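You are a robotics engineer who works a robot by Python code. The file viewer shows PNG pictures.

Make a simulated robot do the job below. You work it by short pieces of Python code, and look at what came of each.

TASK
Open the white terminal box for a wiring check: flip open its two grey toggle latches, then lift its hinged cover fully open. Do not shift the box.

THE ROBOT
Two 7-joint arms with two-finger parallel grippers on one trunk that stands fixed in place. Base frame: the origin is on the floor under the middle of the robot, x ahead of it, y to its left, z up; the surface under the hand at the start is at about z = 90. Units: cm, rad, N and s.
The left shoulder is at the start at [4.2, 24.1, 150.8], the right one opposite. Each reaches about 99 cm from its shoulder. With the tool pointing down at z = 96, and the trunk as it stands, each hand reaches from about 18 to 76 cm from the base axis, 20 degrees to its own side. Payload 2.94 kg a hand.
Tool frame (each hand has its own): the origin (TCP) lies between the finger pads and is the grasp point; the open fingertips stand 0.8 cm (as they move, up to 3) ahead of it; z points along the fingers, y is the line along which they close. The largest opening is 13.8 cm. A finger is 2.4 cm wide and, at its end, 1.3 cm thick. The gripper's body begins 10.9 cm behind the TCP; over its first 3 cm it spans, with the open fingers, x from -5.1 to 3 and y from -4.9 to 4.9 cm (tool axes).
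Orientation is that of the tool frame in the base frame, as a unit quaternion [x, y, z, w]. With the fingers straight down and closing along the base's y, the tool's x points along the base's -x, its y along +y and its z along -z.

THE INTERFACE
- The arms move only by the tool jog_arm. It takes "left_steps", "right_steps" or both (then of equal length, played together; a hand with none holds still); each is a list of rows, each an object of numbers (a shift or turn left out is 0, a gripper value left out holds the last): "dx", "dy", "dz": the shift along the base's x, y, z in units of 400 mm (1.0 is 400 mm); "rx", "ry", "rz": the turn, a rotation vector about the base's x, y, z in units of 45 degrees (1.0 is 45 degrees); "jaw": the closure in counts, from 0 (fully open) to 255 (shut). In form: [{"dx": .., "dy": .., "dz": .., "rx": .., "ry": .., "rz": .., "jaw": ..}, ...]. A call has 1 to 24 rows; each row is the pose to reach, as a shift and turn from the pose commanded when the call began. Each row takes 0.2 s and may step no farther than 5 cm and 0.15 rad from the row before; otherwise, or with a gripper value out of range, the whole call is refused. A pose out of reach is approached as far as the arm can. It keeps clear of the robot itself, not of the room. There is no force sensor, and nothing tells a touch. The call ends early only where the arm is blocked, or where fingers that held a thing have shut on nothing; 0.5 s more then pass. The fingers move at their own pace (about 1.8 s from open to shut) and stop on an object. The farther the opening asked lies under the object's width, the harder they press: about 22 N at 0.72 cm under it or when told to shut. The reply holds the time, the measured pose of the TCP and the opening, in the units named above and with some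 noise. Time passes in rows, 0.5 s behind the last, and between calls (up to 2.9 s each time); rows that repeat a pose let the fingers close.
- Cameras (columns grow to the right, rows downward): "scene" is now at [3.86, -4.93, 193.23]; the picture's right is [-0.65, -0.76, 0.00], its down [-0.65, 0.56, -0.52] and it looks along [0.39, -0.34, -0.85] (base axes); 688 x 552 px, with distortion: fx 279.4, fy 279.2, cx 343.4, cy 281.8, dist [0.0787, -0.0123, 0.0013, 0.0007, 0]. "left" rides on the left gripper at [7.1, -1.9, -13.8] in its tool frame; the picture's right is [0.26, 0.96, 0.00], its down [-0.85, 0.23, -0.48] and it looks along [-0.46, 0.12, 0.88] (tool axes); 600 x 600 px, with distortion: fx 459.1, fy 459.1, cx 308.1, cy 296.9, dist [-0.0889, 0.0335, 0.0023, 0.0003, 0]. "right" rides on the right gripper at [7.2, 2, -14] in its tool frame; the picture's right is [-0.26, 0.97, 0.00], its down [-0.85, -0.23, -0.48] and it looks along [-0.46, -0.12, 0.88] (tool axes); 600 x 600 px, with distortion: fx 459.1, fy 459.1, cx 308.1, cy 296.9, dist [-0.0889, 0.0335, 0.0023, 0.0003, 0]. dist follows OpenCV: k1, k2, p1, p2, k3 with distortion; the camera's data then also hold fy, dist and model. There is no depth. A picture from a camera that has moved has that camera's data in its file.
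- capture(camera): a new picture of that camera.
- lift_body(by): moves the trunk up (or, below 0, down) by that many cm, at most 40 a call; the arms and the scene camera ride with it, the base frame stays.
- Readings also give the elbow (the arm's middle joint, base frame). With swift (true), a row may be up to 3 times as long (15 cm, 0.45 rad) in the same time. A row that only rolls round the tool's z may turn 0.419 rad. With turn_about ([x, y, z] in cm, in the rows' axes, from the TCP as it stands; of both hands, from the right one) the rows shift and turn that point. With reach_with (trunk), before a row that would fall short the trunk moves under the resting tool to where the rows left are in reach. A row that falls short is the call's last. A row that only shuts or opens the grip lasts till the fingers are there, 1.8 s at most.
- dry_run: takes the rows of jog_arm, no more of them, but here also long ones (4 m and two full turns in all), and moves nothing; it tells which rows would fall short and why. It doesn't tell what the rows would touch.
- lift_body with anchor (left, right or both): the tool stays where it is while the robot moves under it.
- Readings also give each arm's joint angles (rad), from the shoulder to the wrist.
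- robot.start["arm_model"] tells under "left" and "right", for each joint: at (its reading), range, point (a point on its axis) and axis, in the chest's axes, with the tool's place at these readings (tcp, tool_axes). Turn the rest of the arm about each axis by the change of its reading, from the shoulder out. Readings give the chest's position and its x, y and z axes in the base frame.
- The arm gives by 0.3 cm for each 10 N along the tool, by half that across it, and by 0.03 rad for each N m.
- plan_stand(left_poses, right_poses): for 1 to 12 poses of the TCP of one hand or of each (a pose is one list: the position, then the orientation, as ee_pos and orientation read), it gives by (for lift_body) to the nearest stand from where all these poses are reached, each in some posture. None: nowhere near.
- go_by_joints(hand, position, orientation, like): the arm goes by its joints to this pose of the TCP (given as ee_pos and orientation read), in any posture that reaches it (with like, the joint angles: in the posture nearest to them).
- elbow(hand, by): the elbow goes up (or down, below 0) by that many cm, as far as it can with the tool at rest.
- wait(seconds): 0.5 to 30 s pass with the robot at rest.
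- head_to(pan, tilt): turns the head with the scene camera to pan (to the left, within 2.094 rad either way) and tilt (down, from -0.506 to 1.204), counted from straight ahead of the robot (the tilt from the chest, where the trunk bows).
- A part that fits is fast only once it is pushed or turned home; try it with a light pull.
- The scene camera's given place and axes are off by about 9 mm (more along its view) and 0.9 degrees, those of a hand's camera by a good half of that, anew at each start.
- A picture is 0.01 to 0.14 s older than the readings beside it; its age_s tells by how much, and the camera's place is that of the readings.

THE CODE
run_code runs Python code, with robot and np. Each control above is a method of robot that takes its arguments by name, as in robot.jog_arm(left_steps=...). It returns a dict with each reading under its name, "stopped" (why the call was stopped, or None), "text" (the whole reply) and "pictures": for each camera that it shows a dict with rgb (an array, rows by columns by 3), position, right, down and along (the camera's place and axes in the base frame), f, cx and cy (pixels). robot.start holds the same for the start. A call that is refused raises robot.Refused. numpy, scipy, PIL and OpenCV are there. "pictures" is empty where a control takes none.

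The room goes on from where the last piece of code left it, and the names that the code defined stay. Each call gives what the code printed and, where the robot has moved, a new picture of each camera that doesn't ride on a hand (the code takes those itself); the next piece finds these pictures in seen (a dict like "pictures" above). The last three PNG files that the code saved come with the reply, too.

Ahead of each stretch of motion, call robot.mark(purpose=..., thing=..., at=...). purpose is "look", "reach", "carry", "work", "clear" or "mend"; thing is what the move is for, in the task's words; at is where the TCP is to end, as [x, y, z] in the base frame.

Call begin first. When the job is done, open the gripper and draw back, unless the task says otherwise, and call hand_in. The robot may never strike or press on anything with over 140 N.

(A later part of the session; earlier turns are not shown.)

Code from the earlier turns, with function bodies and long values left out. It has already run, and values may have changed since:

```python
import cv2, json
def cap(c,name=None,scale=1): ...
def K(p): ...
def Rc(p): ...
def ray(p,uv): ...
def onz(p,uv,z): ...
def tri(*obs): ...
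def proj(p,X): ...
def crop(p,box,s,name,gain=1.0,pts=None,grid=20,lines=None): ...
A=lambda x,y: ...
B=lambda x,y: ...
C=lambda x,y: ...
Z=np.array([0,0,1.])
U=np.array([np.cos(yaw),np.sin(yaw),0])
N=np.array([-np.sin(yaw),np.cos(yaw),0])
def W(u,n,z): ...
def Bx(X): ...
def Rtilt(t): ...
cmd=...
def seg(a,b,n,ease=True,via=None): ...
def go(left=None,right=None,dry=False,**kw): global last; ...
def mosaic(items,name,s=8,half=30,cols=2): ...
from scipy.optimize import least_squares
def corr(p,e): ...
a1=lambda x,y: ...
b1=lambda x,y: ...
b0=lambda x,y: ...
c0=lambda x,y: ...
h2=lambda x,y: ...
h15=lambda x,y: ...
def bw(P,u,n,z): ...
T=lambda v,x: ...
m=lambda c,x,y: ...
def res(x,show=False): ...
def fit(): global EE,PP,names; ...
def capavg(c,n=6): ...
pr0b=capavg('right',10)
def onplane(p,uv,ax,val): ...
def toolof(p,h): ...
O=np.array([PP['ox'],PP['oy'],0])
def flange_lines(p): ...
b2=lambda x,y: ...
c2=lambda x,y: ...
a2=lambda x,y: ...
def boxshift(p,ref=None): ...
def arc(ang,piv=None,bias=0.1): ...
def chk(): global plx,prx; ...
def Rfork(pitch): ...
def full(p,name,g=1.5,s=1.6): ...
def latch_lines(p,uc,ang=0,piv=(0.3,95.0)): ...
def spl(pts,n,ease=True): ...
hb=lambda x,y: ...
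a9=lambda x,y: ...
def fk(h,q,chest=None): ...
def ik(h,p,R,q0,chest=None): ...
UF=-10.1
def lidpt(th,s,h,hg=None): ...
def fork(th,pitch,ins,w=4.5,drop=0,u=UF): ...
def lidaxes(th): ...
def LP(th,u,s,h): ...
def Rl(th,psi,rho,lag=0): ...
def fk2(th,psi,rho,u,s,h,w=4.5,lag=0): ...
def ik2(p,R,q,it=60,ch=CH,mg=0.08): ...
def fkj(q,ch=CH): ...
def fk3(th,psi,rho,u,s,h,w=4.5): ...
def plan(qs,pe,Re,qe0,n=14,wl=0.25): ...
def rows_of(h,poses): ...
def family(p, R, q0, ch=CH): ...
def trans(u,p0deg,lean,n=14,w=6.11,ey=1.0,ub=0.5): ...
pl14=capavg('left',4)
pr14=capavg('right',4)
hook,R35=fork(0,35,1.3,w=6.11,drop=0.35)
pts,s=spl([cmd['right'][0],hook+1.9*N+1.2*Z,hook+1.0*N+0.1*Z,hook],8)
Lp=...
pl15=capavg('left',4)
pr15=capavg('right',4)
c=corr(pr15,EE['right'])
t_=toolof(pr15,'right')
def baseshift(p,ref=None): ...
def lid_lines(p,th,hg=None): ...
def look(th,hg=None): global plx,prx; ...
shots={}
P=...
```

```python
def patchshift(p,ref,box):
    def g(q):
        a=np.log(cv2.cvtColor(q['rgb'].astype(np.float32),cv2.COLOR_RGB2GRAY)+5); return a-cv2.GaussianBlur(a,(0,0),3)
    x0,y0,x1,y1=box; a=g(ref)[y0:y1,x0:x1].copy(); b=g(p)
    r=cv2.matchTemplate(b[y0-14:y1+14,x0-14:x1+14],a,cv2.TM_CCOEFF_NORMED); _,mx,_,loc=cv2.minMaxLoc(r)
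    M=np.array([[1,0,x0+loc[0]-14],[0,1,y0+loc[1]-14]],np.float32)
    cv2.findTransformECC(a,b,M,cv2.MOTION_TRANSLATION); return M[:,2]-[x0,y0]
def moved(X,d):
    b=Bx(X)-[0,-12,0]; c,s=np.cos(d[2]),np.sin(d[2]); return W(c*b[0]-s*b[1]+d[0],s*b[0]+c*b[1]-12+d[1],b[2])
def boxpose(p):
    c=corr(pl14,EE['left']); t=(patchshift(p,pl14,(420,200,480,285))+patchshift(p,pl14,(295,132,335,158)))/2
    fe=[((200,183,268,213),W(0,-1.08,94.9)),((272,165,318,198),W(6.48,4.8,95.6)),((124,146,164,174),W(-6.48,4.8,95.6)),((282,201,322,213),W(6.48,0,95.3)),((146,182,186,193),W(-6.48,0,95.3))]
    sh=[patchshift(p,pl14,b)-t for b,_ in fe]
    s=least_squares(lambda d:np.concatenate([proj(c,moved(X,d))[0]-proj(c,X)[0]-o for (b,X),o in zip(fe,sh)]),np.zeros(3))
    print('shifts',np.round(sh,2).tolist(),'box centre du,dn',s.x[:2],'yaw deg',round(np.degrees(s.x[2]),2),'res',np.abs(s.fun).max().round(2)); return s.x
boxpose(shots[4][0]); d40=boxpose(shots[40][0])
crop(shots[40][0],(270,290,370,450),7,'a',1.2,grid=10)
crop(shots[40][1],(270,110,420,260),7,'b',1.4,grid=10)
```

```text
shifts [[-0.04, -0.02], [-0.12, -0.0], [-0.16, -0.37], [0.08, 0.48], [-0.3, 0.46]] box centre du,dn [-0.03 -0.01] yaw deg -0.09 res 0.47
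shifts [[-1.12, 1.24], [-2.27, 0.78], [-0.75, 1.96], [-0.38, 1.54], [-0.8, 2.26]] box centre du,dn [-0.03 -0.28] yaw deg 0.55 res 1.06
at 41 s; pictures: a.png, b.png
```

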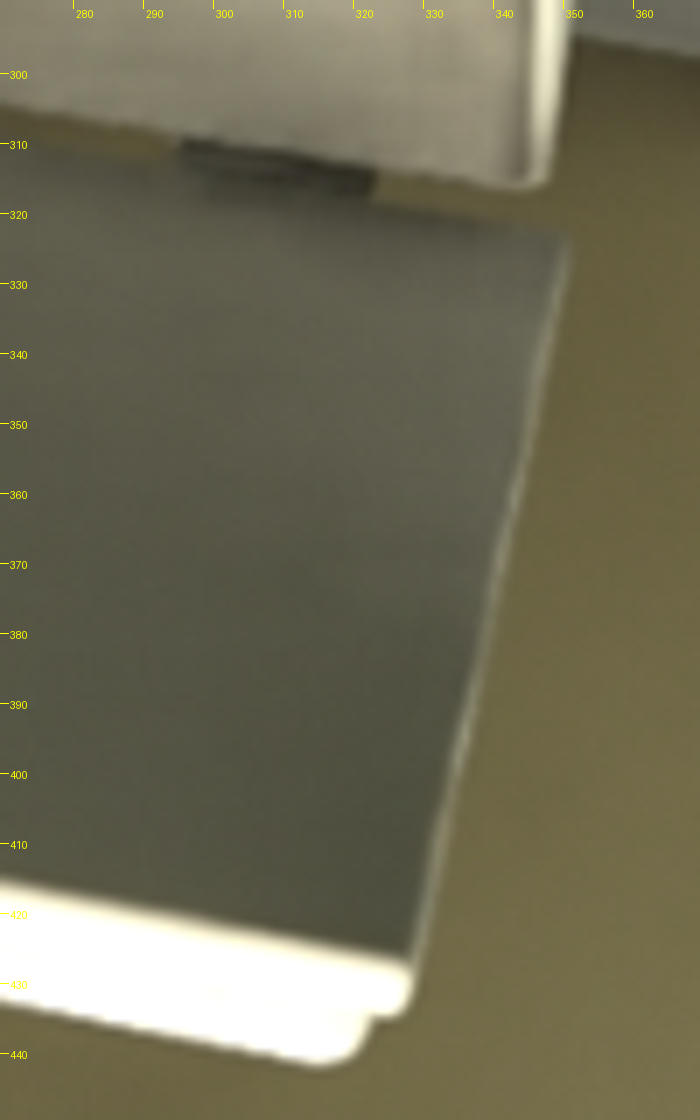

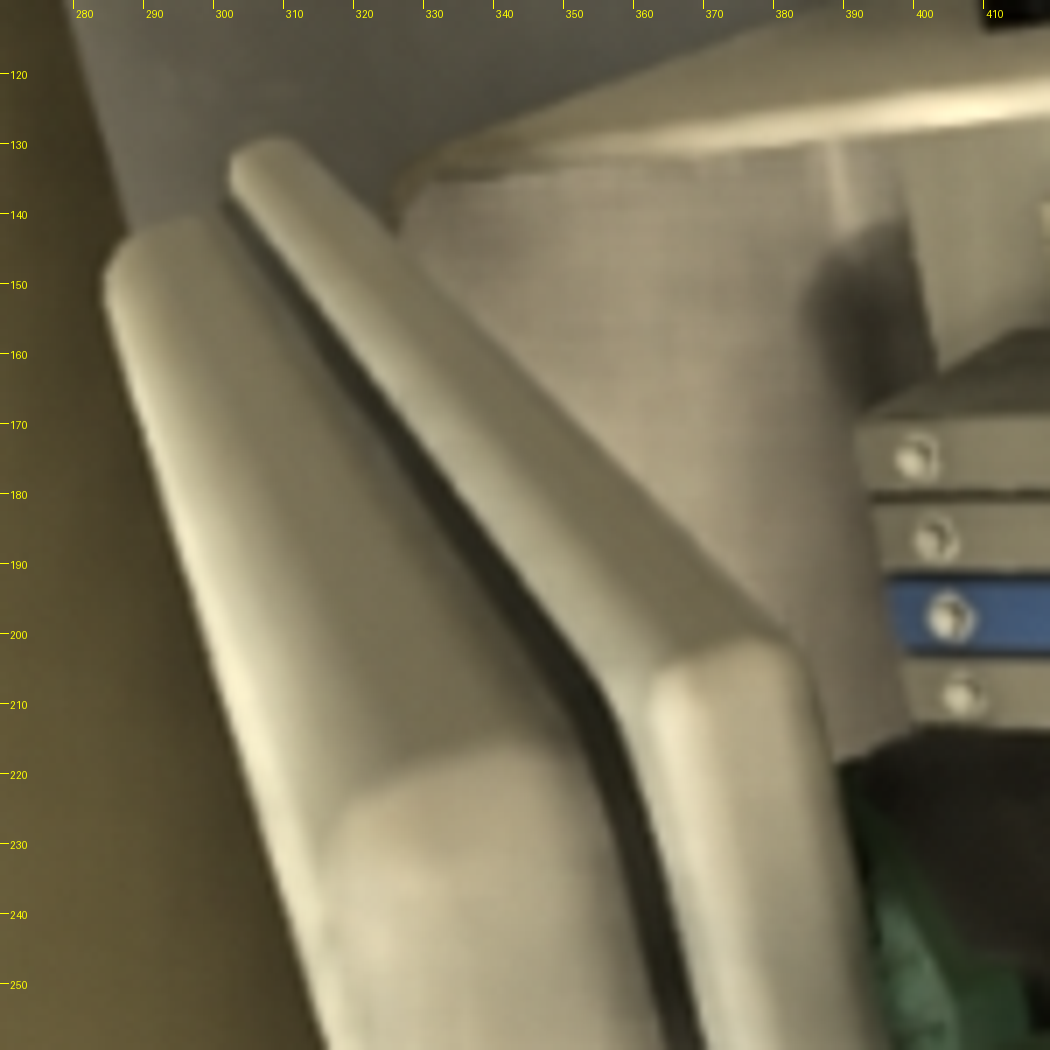

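```python
cl=corr(shots[40][0],EE['left']); cr=corr(shots[40][1],EE['right'])
print('LF',onplane(cl,(328.4,426.9),0,12.3),'LB',onplane(cl,(350.9,322.6),0,12.45),'RF',onplane(cr,(384.2,201.2),0,-12.45),'RB',onplane(cr,(309.9,128),0,-12.3))
t_=toolof(shots[40][1],'right'); print('tip',Bx(t_[0]+t_[1].apply([0,3.07,2.8])),'model edge',lidpt(40,0,0))
def f(x):
    th,hg=x[0],x[1:3]; d=d40+x[3:6]; r=[]
    for c,u,s,uv,sg in [(cl,12.37,0,(328.4,426.9),1),(cl,12.37,PP['D'],(350.9,322.6),1),(cr,-12.37,0,(384.2,201.2),3),(cr,-12.37,PP['D'],(309.9,128),2.5)]:
        r+=list((proj(c,moved(W(u,*lidpt(th,s,0,hg)),d))[0]-uv)/sg)
    return np.r_[r,(hg-[-24.2,98.7])/0.4,x[3:6]/[.1,.1,.004]]
s=least_squares(f,[40,-24.2,98.7,0,0,0]); print(s.x,s.fun,d40+s.x[3:], Bx(moved(W(-10.1,*lidpt(s.x[0],0,0,s.x[1:3])),d40+s.x[3:])))
print('hinge knuckle',onplane(cl,(309,314),1,-24.4),onplane(cl,(219,298.5),1,-24.6))
```

```text
LF [ 12.3   -3.29 113.37] LB [ 12.45 -37.65  94.96] RF [-12.45  -5.73 113.79] RB [-12.3  -23.88  99.45]
tip [-10.01  -7.15 112.23] model edge [ -5.49 114.05]
[ 38.53 -24.11  98.03   0.05  -0.06   0.  ] [ 0.44  1.05 -0.11  0.45  0.57 -1.33  0.83 -0.49  0.21 -1.68  0.53 -0.57
  0.4 ] [ 0.02 -0.33  0.01] [-10.15  -5.95 113.36]
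hinge knuckle [  6.67 -24.4   98.32] [ -6.35 -24.6   98.29]
at 41 s; pictures: none, as the robot has not moved
```

```python
HG=np.array([-24.15,98.2]); HW=HG+[-0.4,0]
tipz=lambda w:2.99-(w/2-0.7)**2/(2*11.5)
tc=Bx(cmd['right'][0]+cmd['right'][1].apply([0,3.055,tipz(6.11)]))[1:]-HW
r0=np.linalg.norm(tc); a0=np.degrees(np.arctan2(tc[1],tc[0])); print(r0,a0)
def fpose(ang,rad,pitch,w):
    a=np.radians(ang); t=HW+rad*np.array([np.cos(a),np.sin(a)]); R=Rfork(pitch)
    return W(UF,*t)-R.apply([0,w/2,tipz(w)]),R
pit=lambda a:np.interp(a,[a0,70,90,105,115],[45,61,72,76,76])
P=[(*fpose(a,r0,pit(a),6.11),None) for a in a0+(70-a0)*np.array([.06,.17,.32,.48,.64,.79,.92,1])]
P2=[(*fpose(a,np.interp(a,[70,88],[r0,20.25]),pit(a),np.interp(a,[70,85],[6.11,4.1])),None) for a in range(75,121,5)]
r=go(right=P+P2,dry=True)
r=go(right=P,dry=True)
if 'every row' in r['text']:
    go(right=P); look(70); boxpose(plx)
```

```text
22.37222454214988 39.171113238975956
right hand would fall short: row 18 (row 18: the arm is stretched; short by 0.3 cm and 0.0 rad; another posture of the arm reaches the last pose; with reach_with the robot looks for a place from which the rows are in reach)
every row is in reach
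right box [-10.05 -18.18 122.89] err [ 0.05  0.06 -0.22] rot err [-2.  5.  6.] w 6.12 q [0.846, -0.122, 0.827, 1.833, 2.435, 1.782, 1.485] elb [31.37, -18.36, 124.46]
stopped None t 42.9 chest [0.04, -0.05, 148.15]
px shift (label, left latch | table, table), 11 px/cm: [[-1.38, 1.37], [-2.1, 1.13], [-0.09, 0.1], [-0.4, 0.12]]
shifts [[-1.18, 1.24], [-2.29, 0.8], [-0.85, 1.88], [-0.65, 1.49], [-0.89, 2.31]] box centre du,dn [-0.05 -0.28] yaw deg 0.53 res 0.9
at 43 s; pictures: scene, a.png, b.png
```

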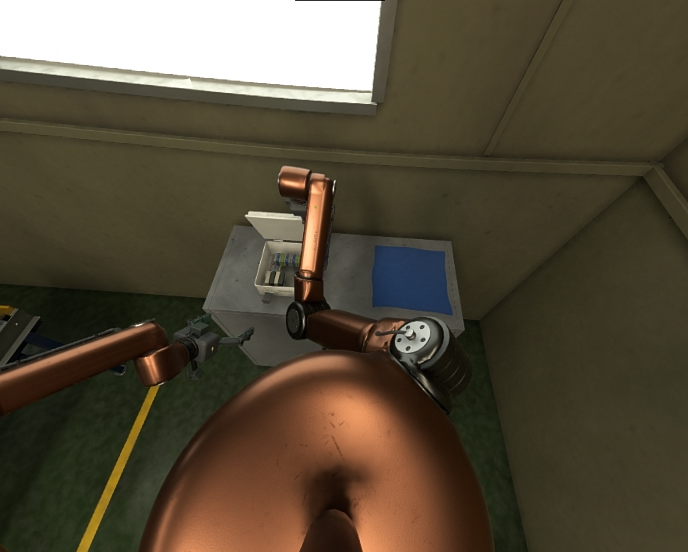

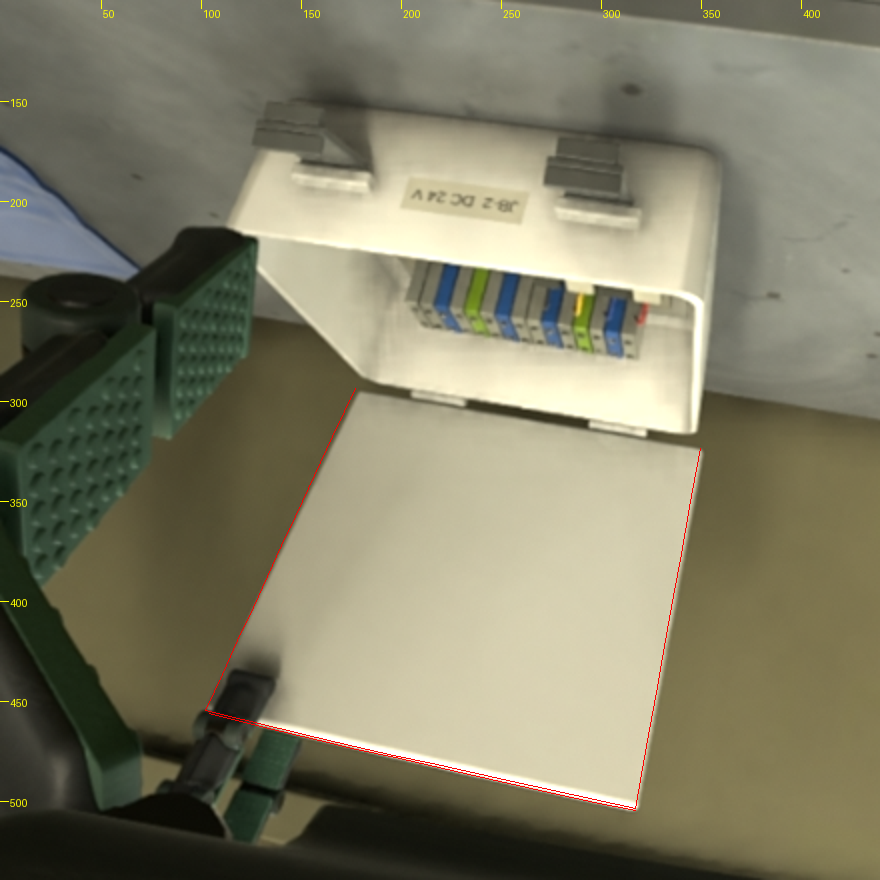

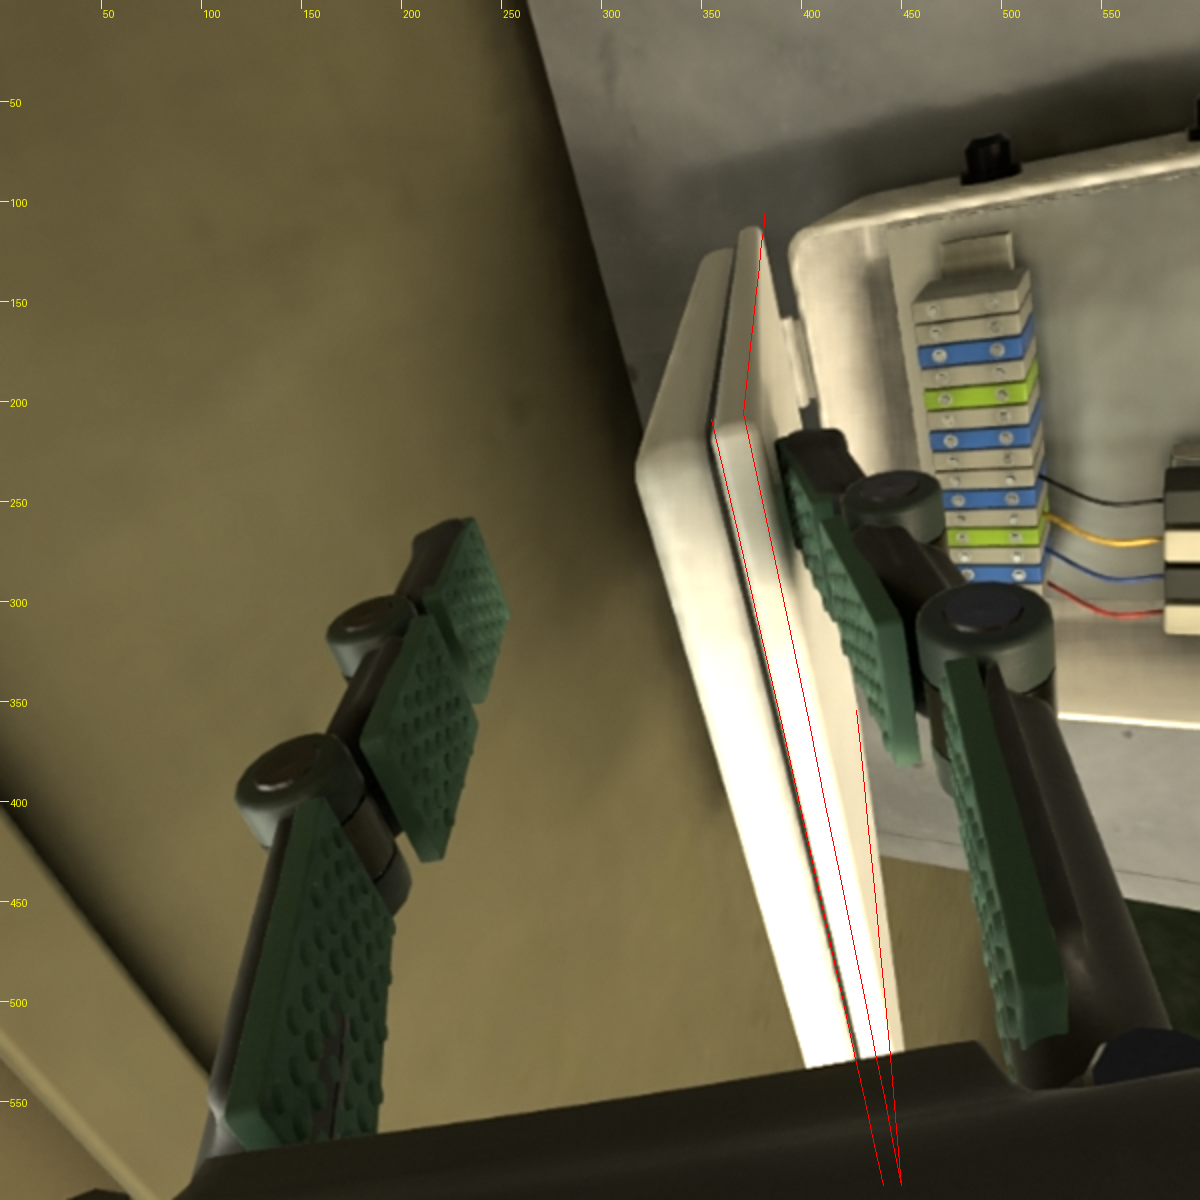

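```python
jaw=lambda w:255*(1-w/13.8)
P=[]
for a,w in ((72,6.11),(75.5,5.6),(79.5,5.1),(83.5,4.6),(87.5,4.1),(91,4.1),(93,4.1)):
    P.append((*fpose(a,np.interp(a,[70,87],[r0,20.35]),pit(a),w),jaw(w)))
go(right=P); look(93); boxpose(plx)
```

```text
right box [ -9.99 -26.64 121.83] err [ 0.11  0.07 -0.08] rot err [ 2. -3. -1.] w 4.09 q [1.105, 0.096, 1.1, 1.33, 2.339, 1.723, 1.475] elb [38.0, -24.68, 132.99]
stopped None t 44.9 chest [0.03, -0.06, 148.18]
px shift (label, left latch | table, table), 11 px/cm: [[-1.32, 1.34], [-2.05, 1.06], [-0.1, 0.07], [-0.3, 0.09]]
shifts [[-1.18, 1.24], [-2.3, 0.81], [-0.87, 1.83], [-0.8, 1.53], [-0.85, 2.3]] box centre du,dn [-0.06 -0.28] yaw deg 0.51 res 0.78
at 45 s; pictures: scene, a.png, b.png
```

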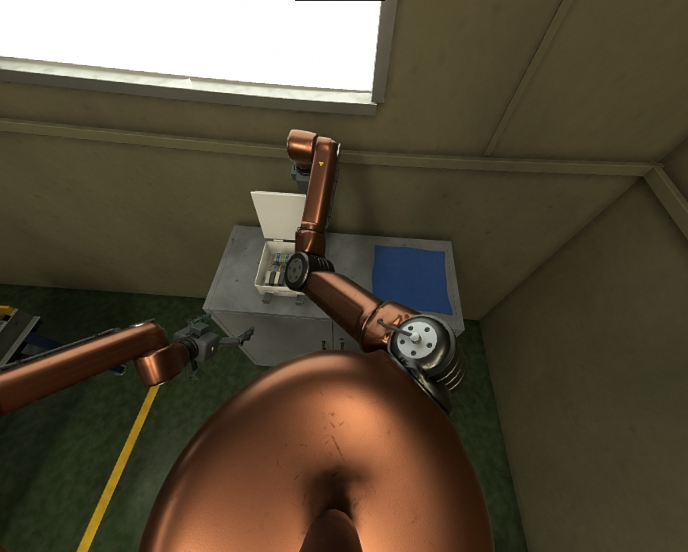

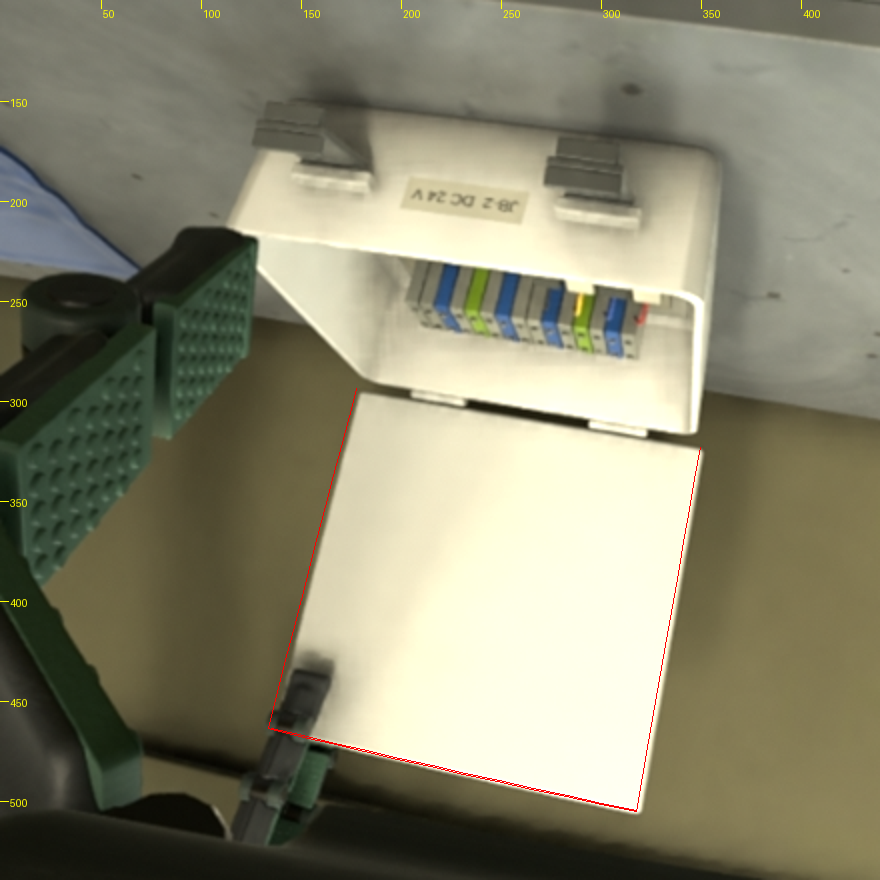

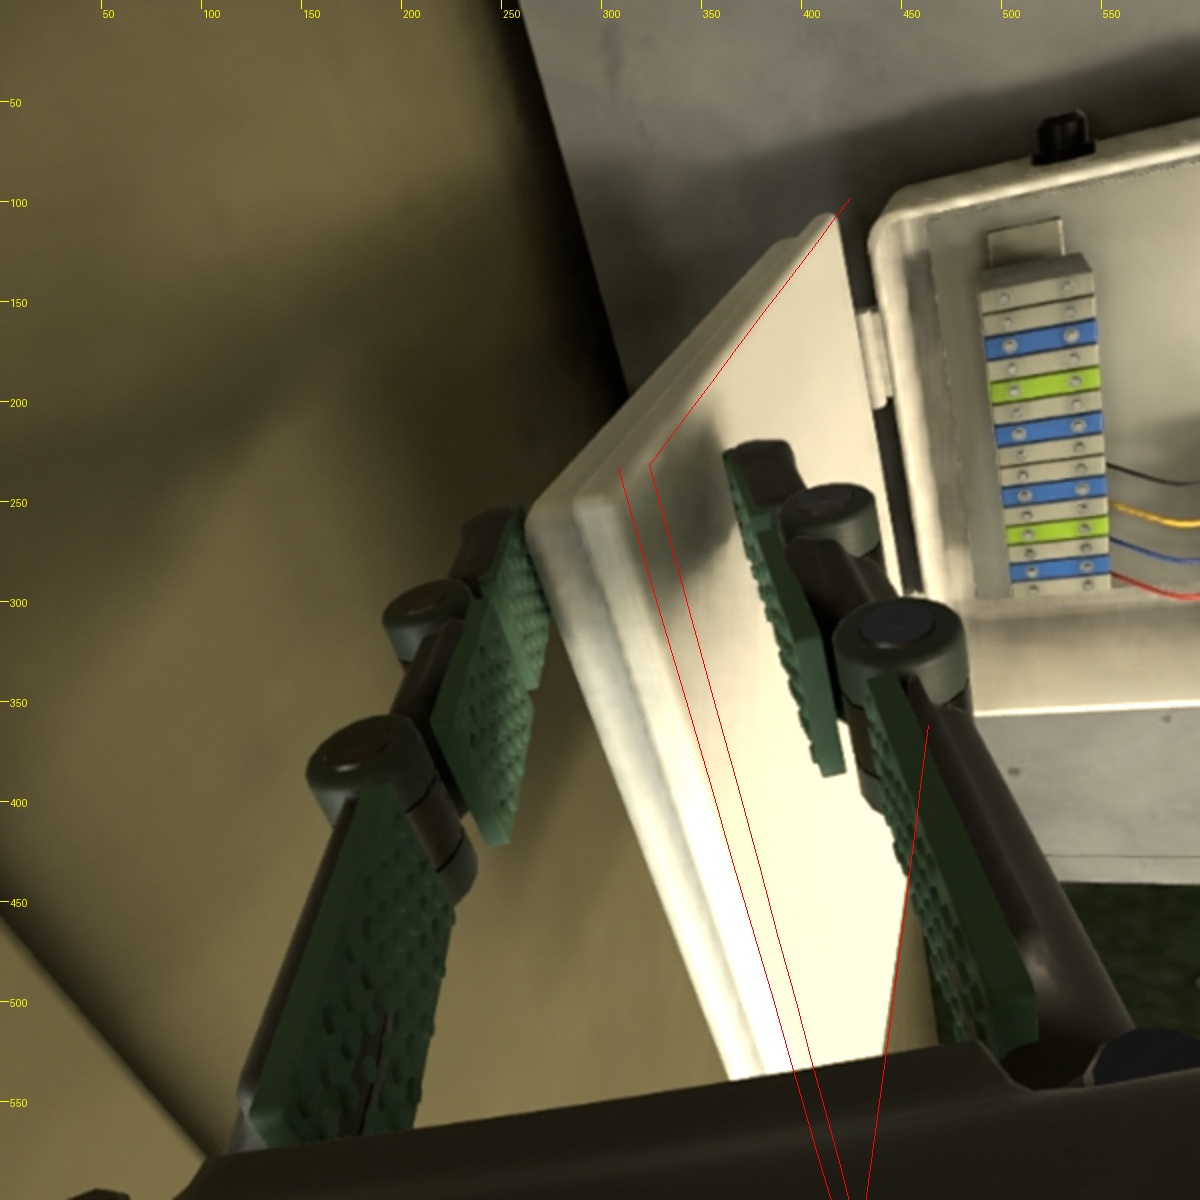

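```python
crop(prx,(220,200,420,340),6,'a',1.6,grid=10)
def lidstate(p,uv,w):
    c=corr(p,EE['right']); t_=toolof(p,'right')
    def f(x):
        return np.r_[(proj(c,W(-12.33+x[1],*(lidpt(x[0],x[2],0)+[-0.42,0])))[0]-uv)/1.0,x[1]/0.15,x[2]/0.15]
    s=least_squares(f,[95,0,0]); th=s.x[0]; a,h=lidaxes(th); E=W(UF,*(lidpt(th,s.x[2],0)+[-0.4,0]))
    lo=t_[0]+t_[1].apply([0,w/2,tipz(w)]); up=t_[0]+t_[1].apply([0,-w/2,tipz(w)])
    cc=E+1.3*a+2.14*h
    print('lid',s.x,'inner tip s,h',round((lo-E)@a,2),round((lo-E)@h,2),'outer tip s,h',round((up-E)@a,2),round((up-E)@h,2),'outer gap',round((cc-up)@t_[1].apply([0,1,0])-0.4,2))
lidstate(prx,(305.5,248.5),4.09)
```

```text
lid [93.7   0.36 -0.16] inner tip s,h 3.98 -0.53 outer tip s,h 2.51 3.29 outer gap 0.24
at 45 s; pictures: a.png
```

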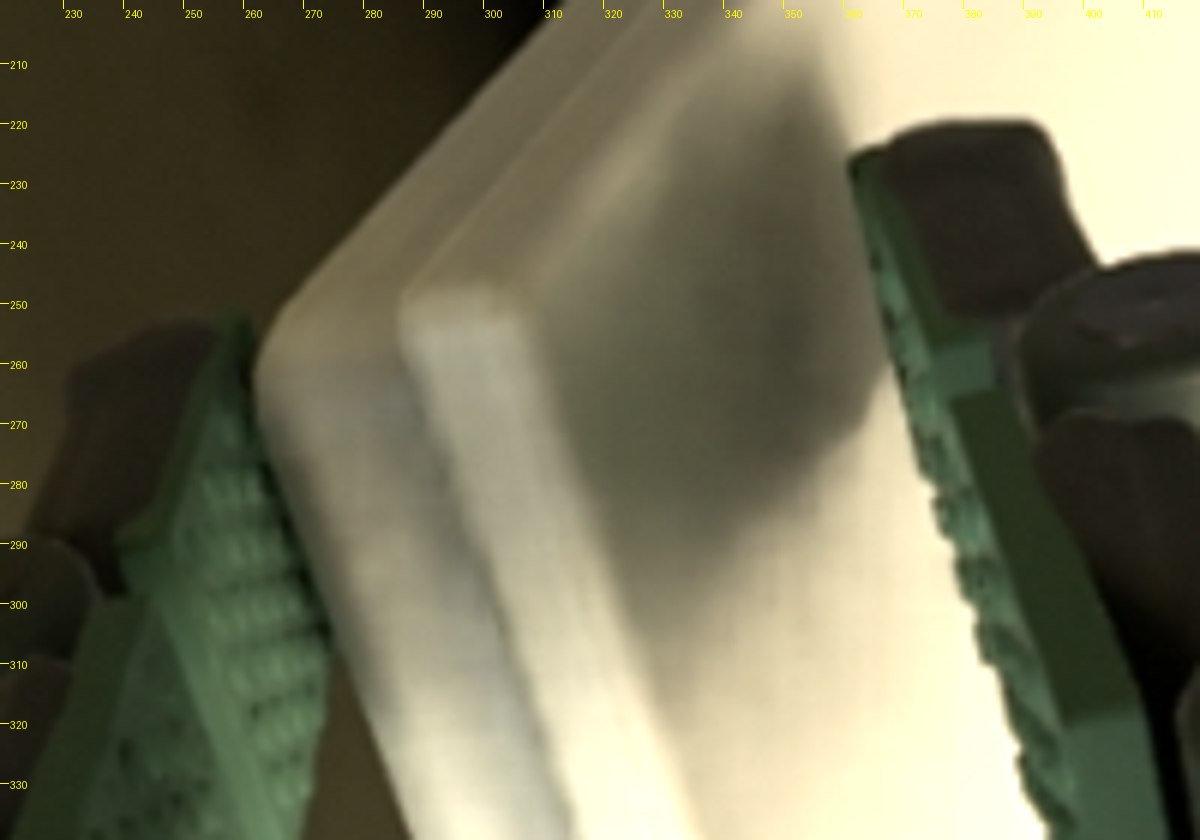

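```python
tc=Bx(cmd['right'][0]+cmd['right'][1].apply([0,-2.05,tipz(4.1)]))[1:]-HW
r1=np.linalg.norm(tc); a1_=np.degrees(np.arctan2(tc[1],tc[0])); print(r1,a1_)
def opose(da,pitch,w):
    a=np.radians(a1_+da); t=HW+r1*np.array([np.cos(a),np.sin(a)]); R=Rfork(pitch)
    return W(UF,*t)-R.apply([0,-w/2,tipz(w)]),R
P=[]
for s in np.arange(1,7)/6:
    w=4.1+3.9*s; P.append((*opose(11*s,pit(93+11*s),w),jaw(w)))
    print(Bx(P[-1][0]+P[-1][1].apply([0,w/2,tipz(w)])))
r=go(right=P,dry=True)
if 'every row' in r['text']:
    go(right=P); look(105); boxpose(plx)
```

```text
22.103221721434306 103.02536789143784
[-10.1  -25.67 118.2 ]
[-10.1  -25.71 117.86]
[-10.1  -25.75 117.52]
[-10.1  -25.78 117.16]
[-10.1  -25.79 116.79]
[-10.1  -25.8  116.42]
every row is in reach
right box [ -9.99 -29.15 119.75] err [ 0.11 -0.09 -0.09] rot err [-0. -1. -1.] w 7.98 q [1.14, 0.185, 1.152, 1.127, 2.332, 1.665, 1.518] elb [38.49, -27.47, 135.26]
stopped None t 46.6 chest [0.04, -0.07, 148.18]
px shift (label, left latch | table, table), 11 px/cm: [[-1.39, 1.45], [-2.07, 1.15], [-0.11, 0.15], [-0.34, 0.18]]
shifts [[-1.18, 1.24], [-2.29, 0.77], [-0.83, 1.84], [-0.34, 1.54], [-0.96, 2.32]] box centre du,dn [-0.04 -0.27] yaw deg 0.52 res 1.15
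at 47 s; pictures: scene, a.png, b.png
```

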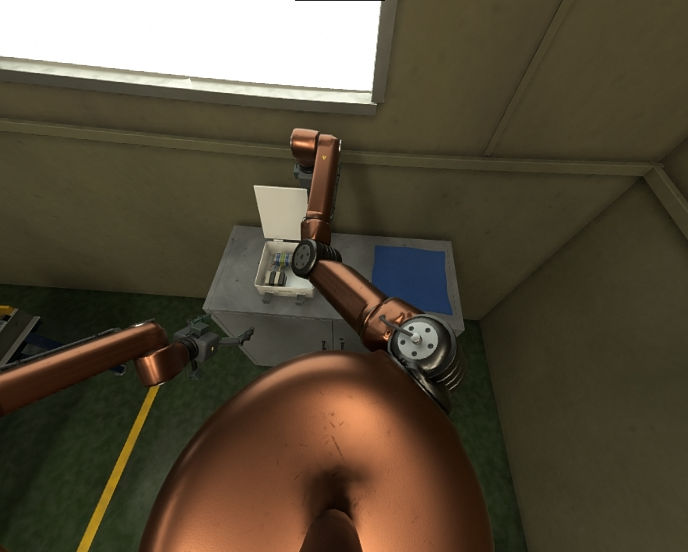

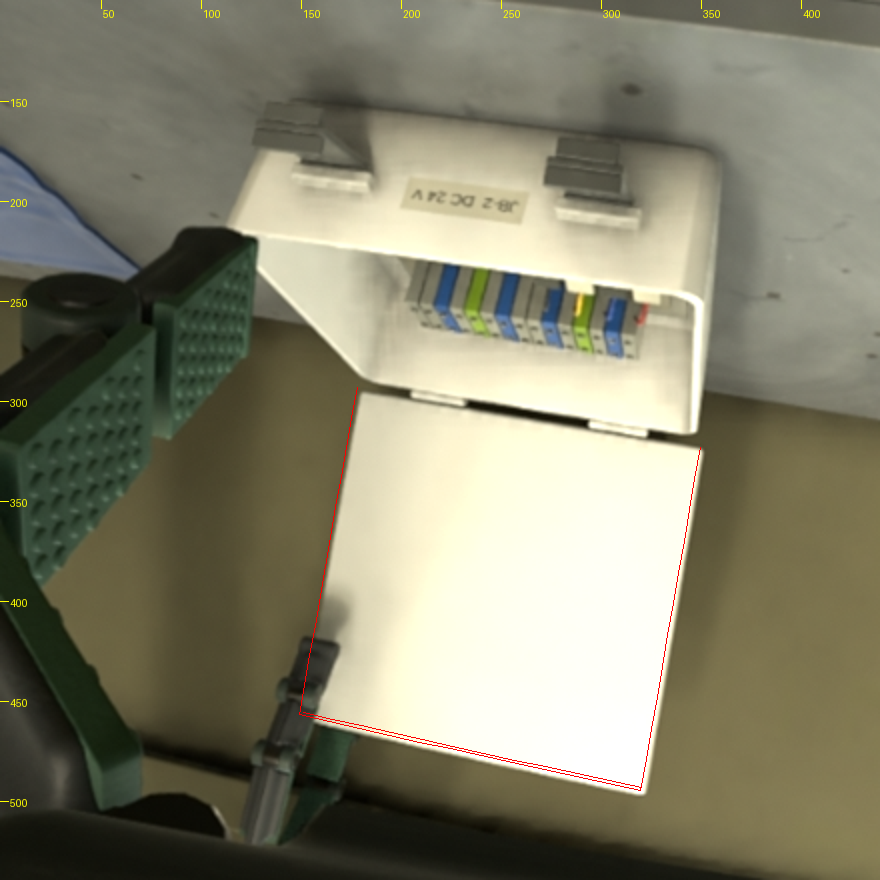

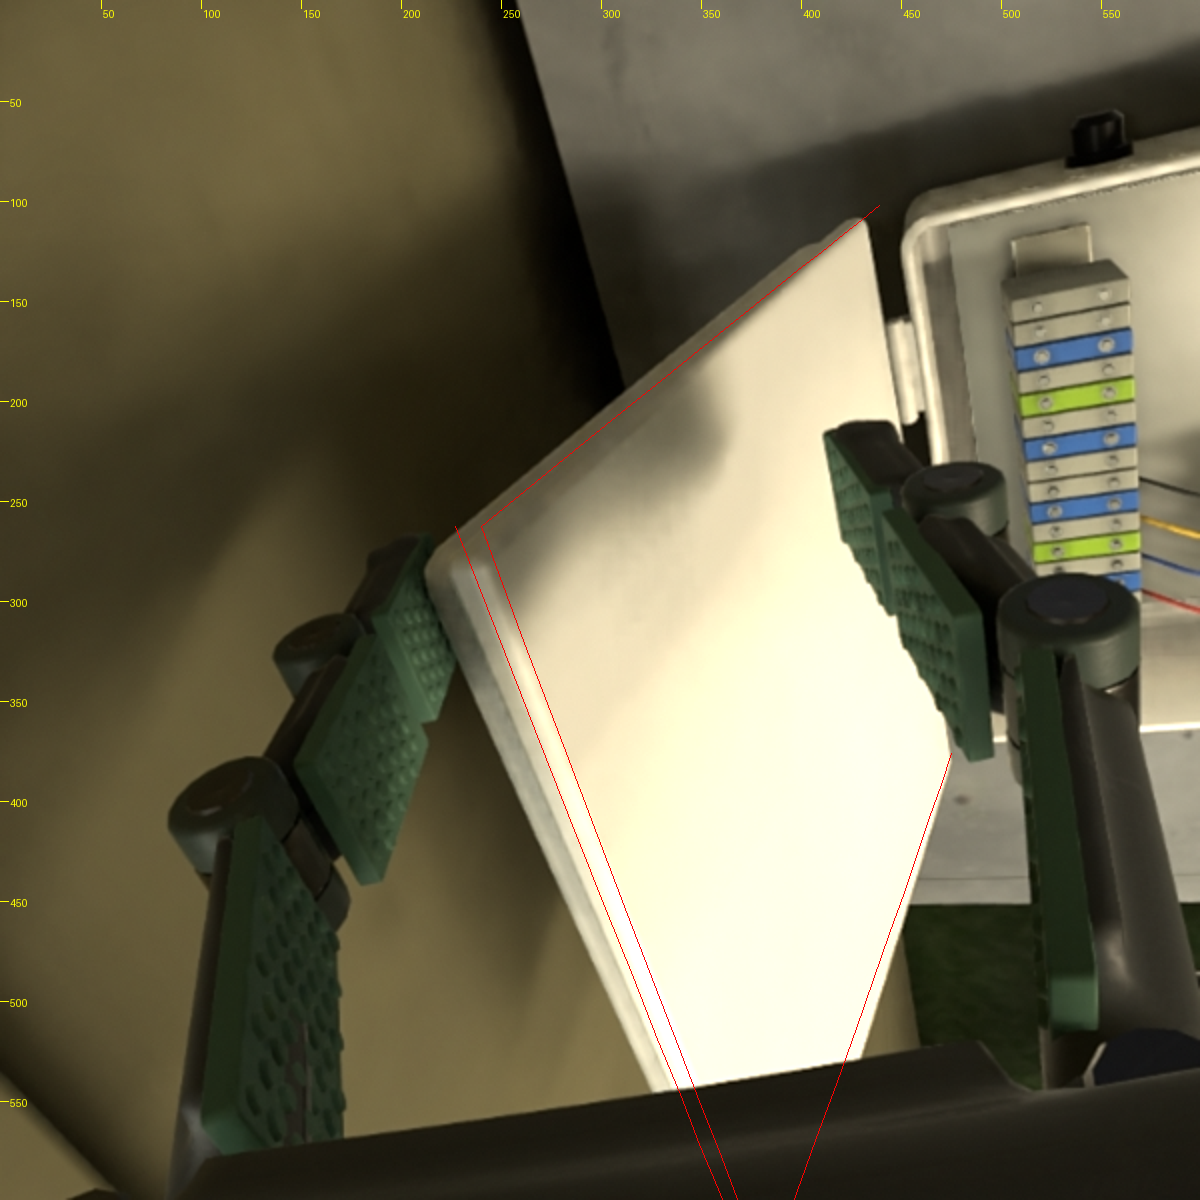

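```python
lidstate(prx,(240,279),7.98)
X,e=tri((corr(shots[40][1],EE['right']),h2(478,400)),(corr(shots[70][1],EE['right']),h2(523,405)),(corr(shots[4][0],EE['left']),(510/2,100+692/2))); print('wall spot',Bx(X),e)
P=[(*opose(da,76,8.0),None) for da in (12.5,14.5,16.5,18,19)]
r=go(right=P,dry=True)
if 'every row' in r['text']:
    go(right=P); look(112); boxpose(plx)
```

```text
lid [103.9    0.35  -0.2 ] inner tip s,h 6.38 -3.44 outer tip s,h 2.61 3.6 outer gap 0.27
wall spot [ -5.39 -28.09 111.44] [6.42, 4.32, 9.63]
every row is in reach
right box [-10.06 -31.79 118.54] err [ 0.04 -0.01  0.13] rot err [-0. -1. -1.] w 7.98 q [1.171, 0.278, 1.192, 0.922, 2.318, 1.569, 1.573] elb [39.06, -30.62, 137.32]
stopped None t 48.0 chest [0.04, -0.09, 148.18]
px shift (label, left latch | table, table), 11 px/cm: [[-1.34, 1.42], [-2.06, 1.1], [-0.06, 0.13], [-0.3, 0.14]]
shifts [[-1.19, 1.26], [-2.32, 0.78], [-0.99, 1.94], [-0.62, 1.52], [-1.02, 2.35]] box centre du,dn [-0.05 -0.28] yaw deg 0.53 res 0.99
at 48 s; pictures: scene, a.png, b.png
```

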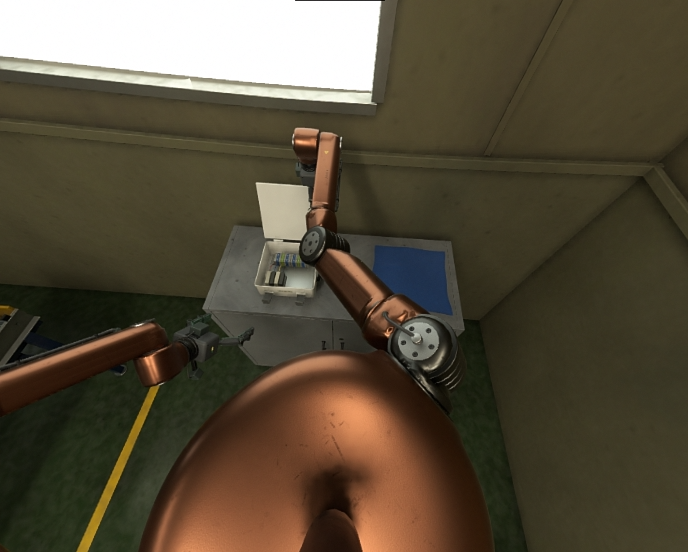

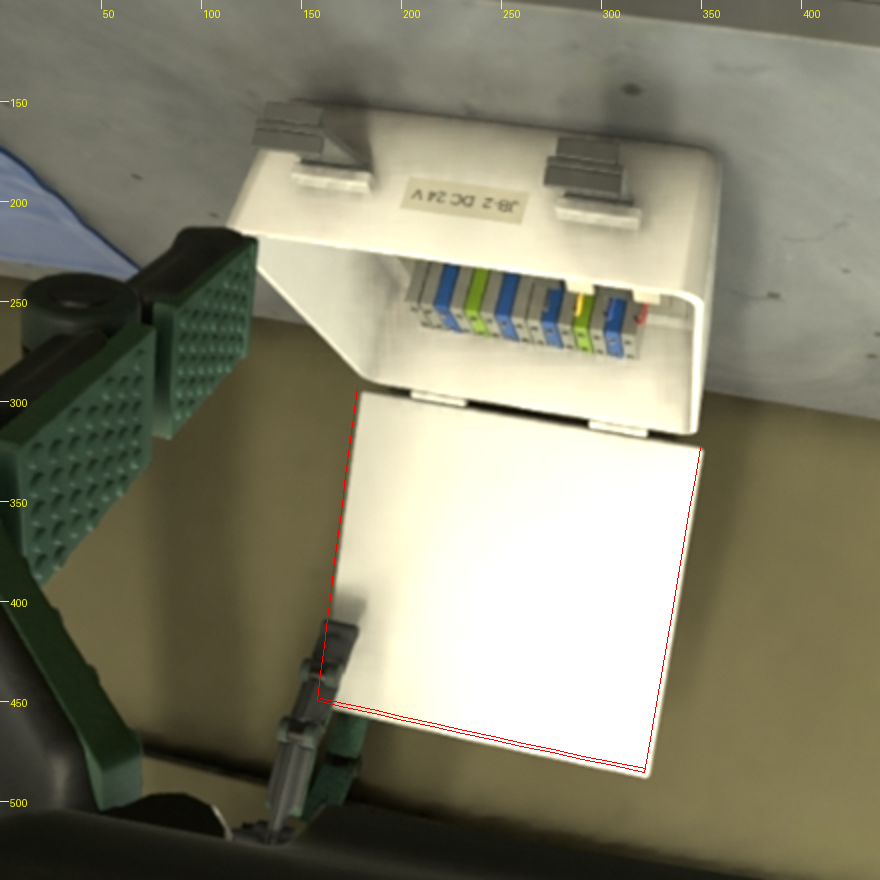

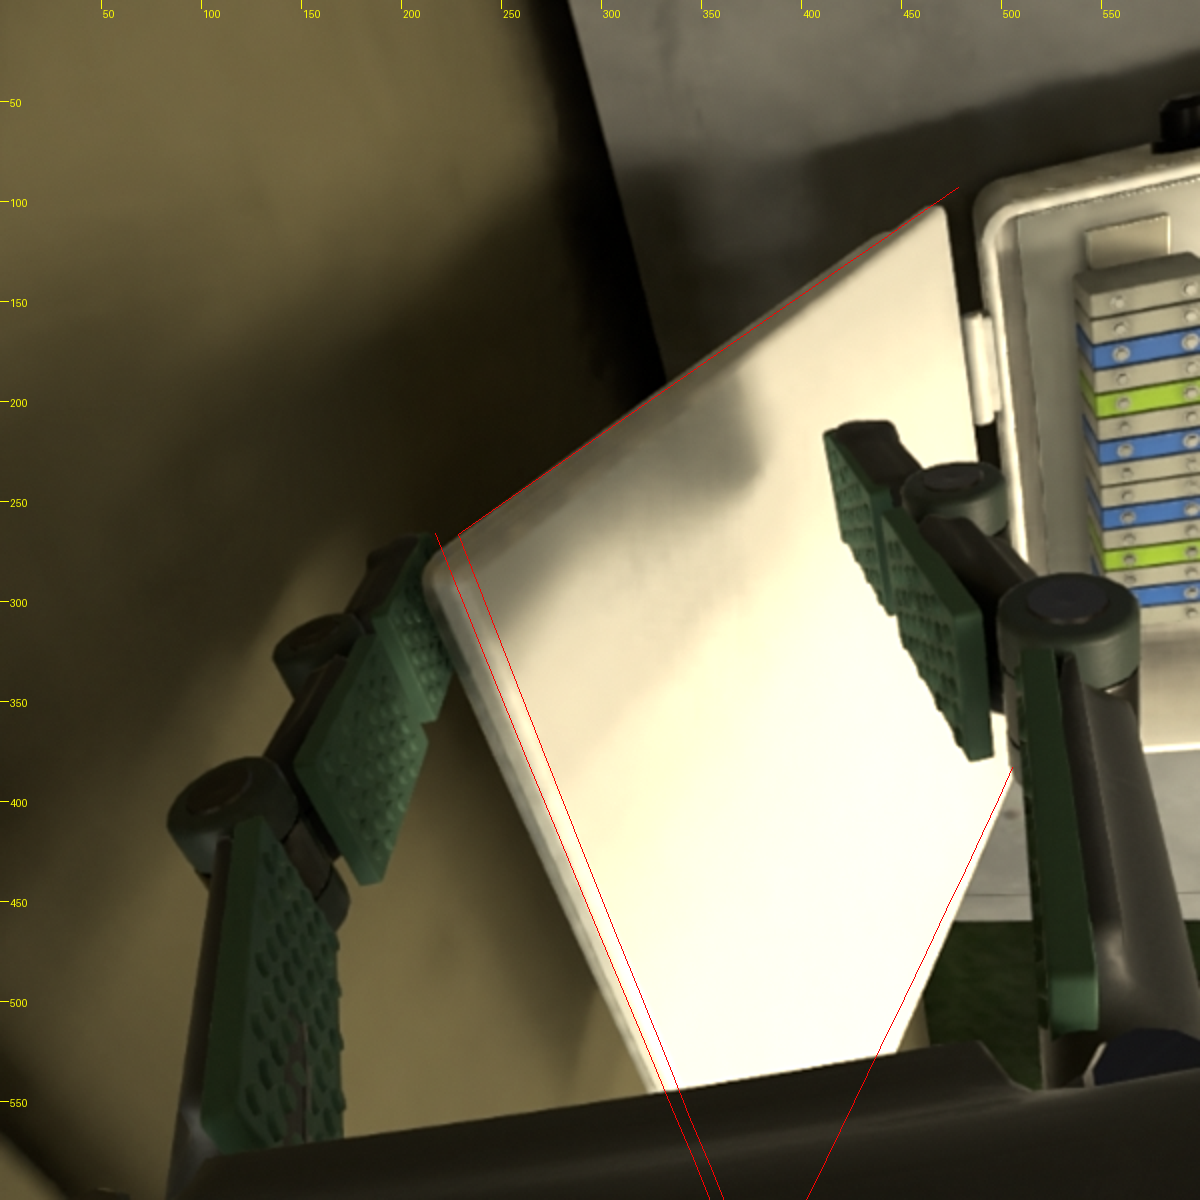

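```python
lidstate(prx,(229,283),7.98)
def wallimg(p,h,n,ur=(-16,16),zr=(104,126),res=0.15):
    c=corr(p,EE[h]); us=np.arange(*ur,res); zs=np.arange(*zr,res); uu,zz=np.meshgrid(us,zs)
    X=O+uu[...,None]*U+n*N+zz[...,None]*Z
    uv=proj(c,X.reshape(-1,3)).reshape(*uu.shape,2).astype(np.float32)
    rgb=p['rgb'].astype(np.float32); im=cv2.remap(rgb,uv[...,0],uv[...,1],cv2.INTER_LINEAR)
    m=(im[...,0]>30)&(im[...,2]<0.72*im[...,0])&(im[...,1]<im[...,0]*1.0)
    m=cv2.erode(m.astype(np.uint8),np.ones((25,25),np.uint8))>0
    g=np.log(im.mean(2)+3); hp=cv2.GaussianBlur(g,(0,0),1.5)-cv2.GaussianBlur(g,(0,0),5)
    return hp,m
for (pa,ha),(pb,hb_) in [((pl14,'left'),(pr14,'right')),((pl14,'left'),(pr0b,'right')),((pl14,'left'),(shots[40][1],'right')),((pr14,'right'),(shots[40][1],'right'))]:
    out=[]
    for n in np.arange(-43,-37.9,0.5):
        a,ma=wallimg(pa,ha,n);b,mb=wallimg(pb,hb_,n);mm=ma&mb
        out.append((float(n),round(float(np.corrcoef(a[mm],b[mm])[0,1]),2) if mm.sum()>100 else None))
    print(out)
cl=corr(pl14,EE['left']);cr=corr(pr0b,EE['right'])
for n in(-40.5,-39,-38,-37): print(n,'rail low (left cam)',onplane(cl,(180/1.6,785/1.6),1,n),'rail front (right cam)',onplane(cr,h15(300,690),1,n),onplane(cr,h15(300,655),1,n))
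t_=toolof(prx,'right'); print('outer tip',Bx(t_[0]+t_[1].apply([0,-4,tipz(8)])),Bx(t_[0]+t_[1].apply([0,-5.3,tipz(8)])),Bx(t_[0]+t_[1].apply([0,-6.1,-0.2])),Bx(t_[0]+t_[1].apply([0,-5,-11])))
```

```text
lid [110.59   0.29  -0.2 ] inner tip s,h 7.35 -2.47 outer tip s,h 2.81 4.09 outer gap 0.35
[(-43.0, 0.36), (-42.5, 0.48), (-42.0, 0.61), (-41.5, 0.75), (-41.0, 0.87), (-40.5, 0.93), (-40.0, 0.94), (-39.5, 0.91), (-39.0, 0.88), (-38.5, 0.86), (-38.0, 0.85)]
[(-43.0, -0.15), (-42.5, -0.38), (-42.0, -0.58), (-41.5, -0.38), (-41.0, 0.86), (-40.5, 0.69), (-40.0, 0.47), (-39.5, 0.34), (-39.0, 0.21), (-38.5, 0.16), (-38.0, 0.08)]
[(-43.0, 0.51), (-42.5, 0.61), (-42.0, 0.74), (-41.5, 0.85), (-41.0, 0.91), (-40.5, 0.9), (-40.0, 0.84), (-39.5, 0.77), (-39.0, 0.7), (-38.5, 0.68), (-38.0, 0.69)]
[(-43.0, 0.87), (-42.5, 0.9), (-42.0, 0.93), (-41.5, 0.92), (-41.0, 0.89), (-40.5, 0.85), (-40.0, 0.81), (-39.5, 0.76), (-39.0, 0.71), (-38.5, 0.69), (-38.0, 0.66)]
-40.5 rail low (left cam) [-20.76 -40.5  128.86] rail front (right cam) [-24.98 -40.5  130.75] [-25.58 -40.5  128.08]
-39 rail low (left cam) [-20.1  -39.   128.59] rail front (right cam) [-25.31 -39.   132.06] [-25.88 -39.   129.51]
-38 rail low (left cam) [-19.66 -38.   128.4 ] rail front (right cam) [-25.53 -38.   132.93] [-26.09 -38.   130.46]
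-37 rail low (left cam) [-19.23 -37.   128.22] rail front (right cam) [-25.75 -37.   133.8 ] [-26.29 -37.   131.41]
outer tip [ -9.93 -36.18 116.84] [ -9.93 -37.44 117.16] [ -9.93 -37.56 119.99] [ -9.95 -33.87 130.2 ]
at 48 s; pictures: none, as the robot has not moved
```

```python
P=[(*opose(da,76,8.0),None) for da in (20.5,22.5,24.3,25.3)]
print(Bx(P[-1][0]+P[-1][1].apply([0,-6.1,-0.2])))
r=go(right=P,dry=True)
if 'every row' in r['text']:
    go(right=P); look(116); boxpose(plx)
```

```text
[-10.1  -39.64 118.68]
every row is in reach
right box [-10.06 -33.85 116.86] err [ 0.04 -0.08 -0.15] rot err [-3. -0. -2.] w 7.96 q [1.197, 0.368, 1.229, 0.716, 2.295, 1.47, 1.635] elb [39.05, -33.38, 139.16]
stopped None t 49.3 chest [0.04, -0.08, 148.18]
px shift (label, left latch | table, table), 11 px/cm: [[-1.29, 1.42], [-2.0, 1.12], [-0.04, 0.13], [-0.29, 0.18]]
shifts [[-1.16, 1.25], [-2.3, 0.78], [-0.96, 1.99], [-0.79, 1.49], [-0.84, 2.32]] box centre du,dn [-0.04 -0.28] yaw deg 0.57 res 0.8
at 49 s; pictures: scene, a.png, b.png
```

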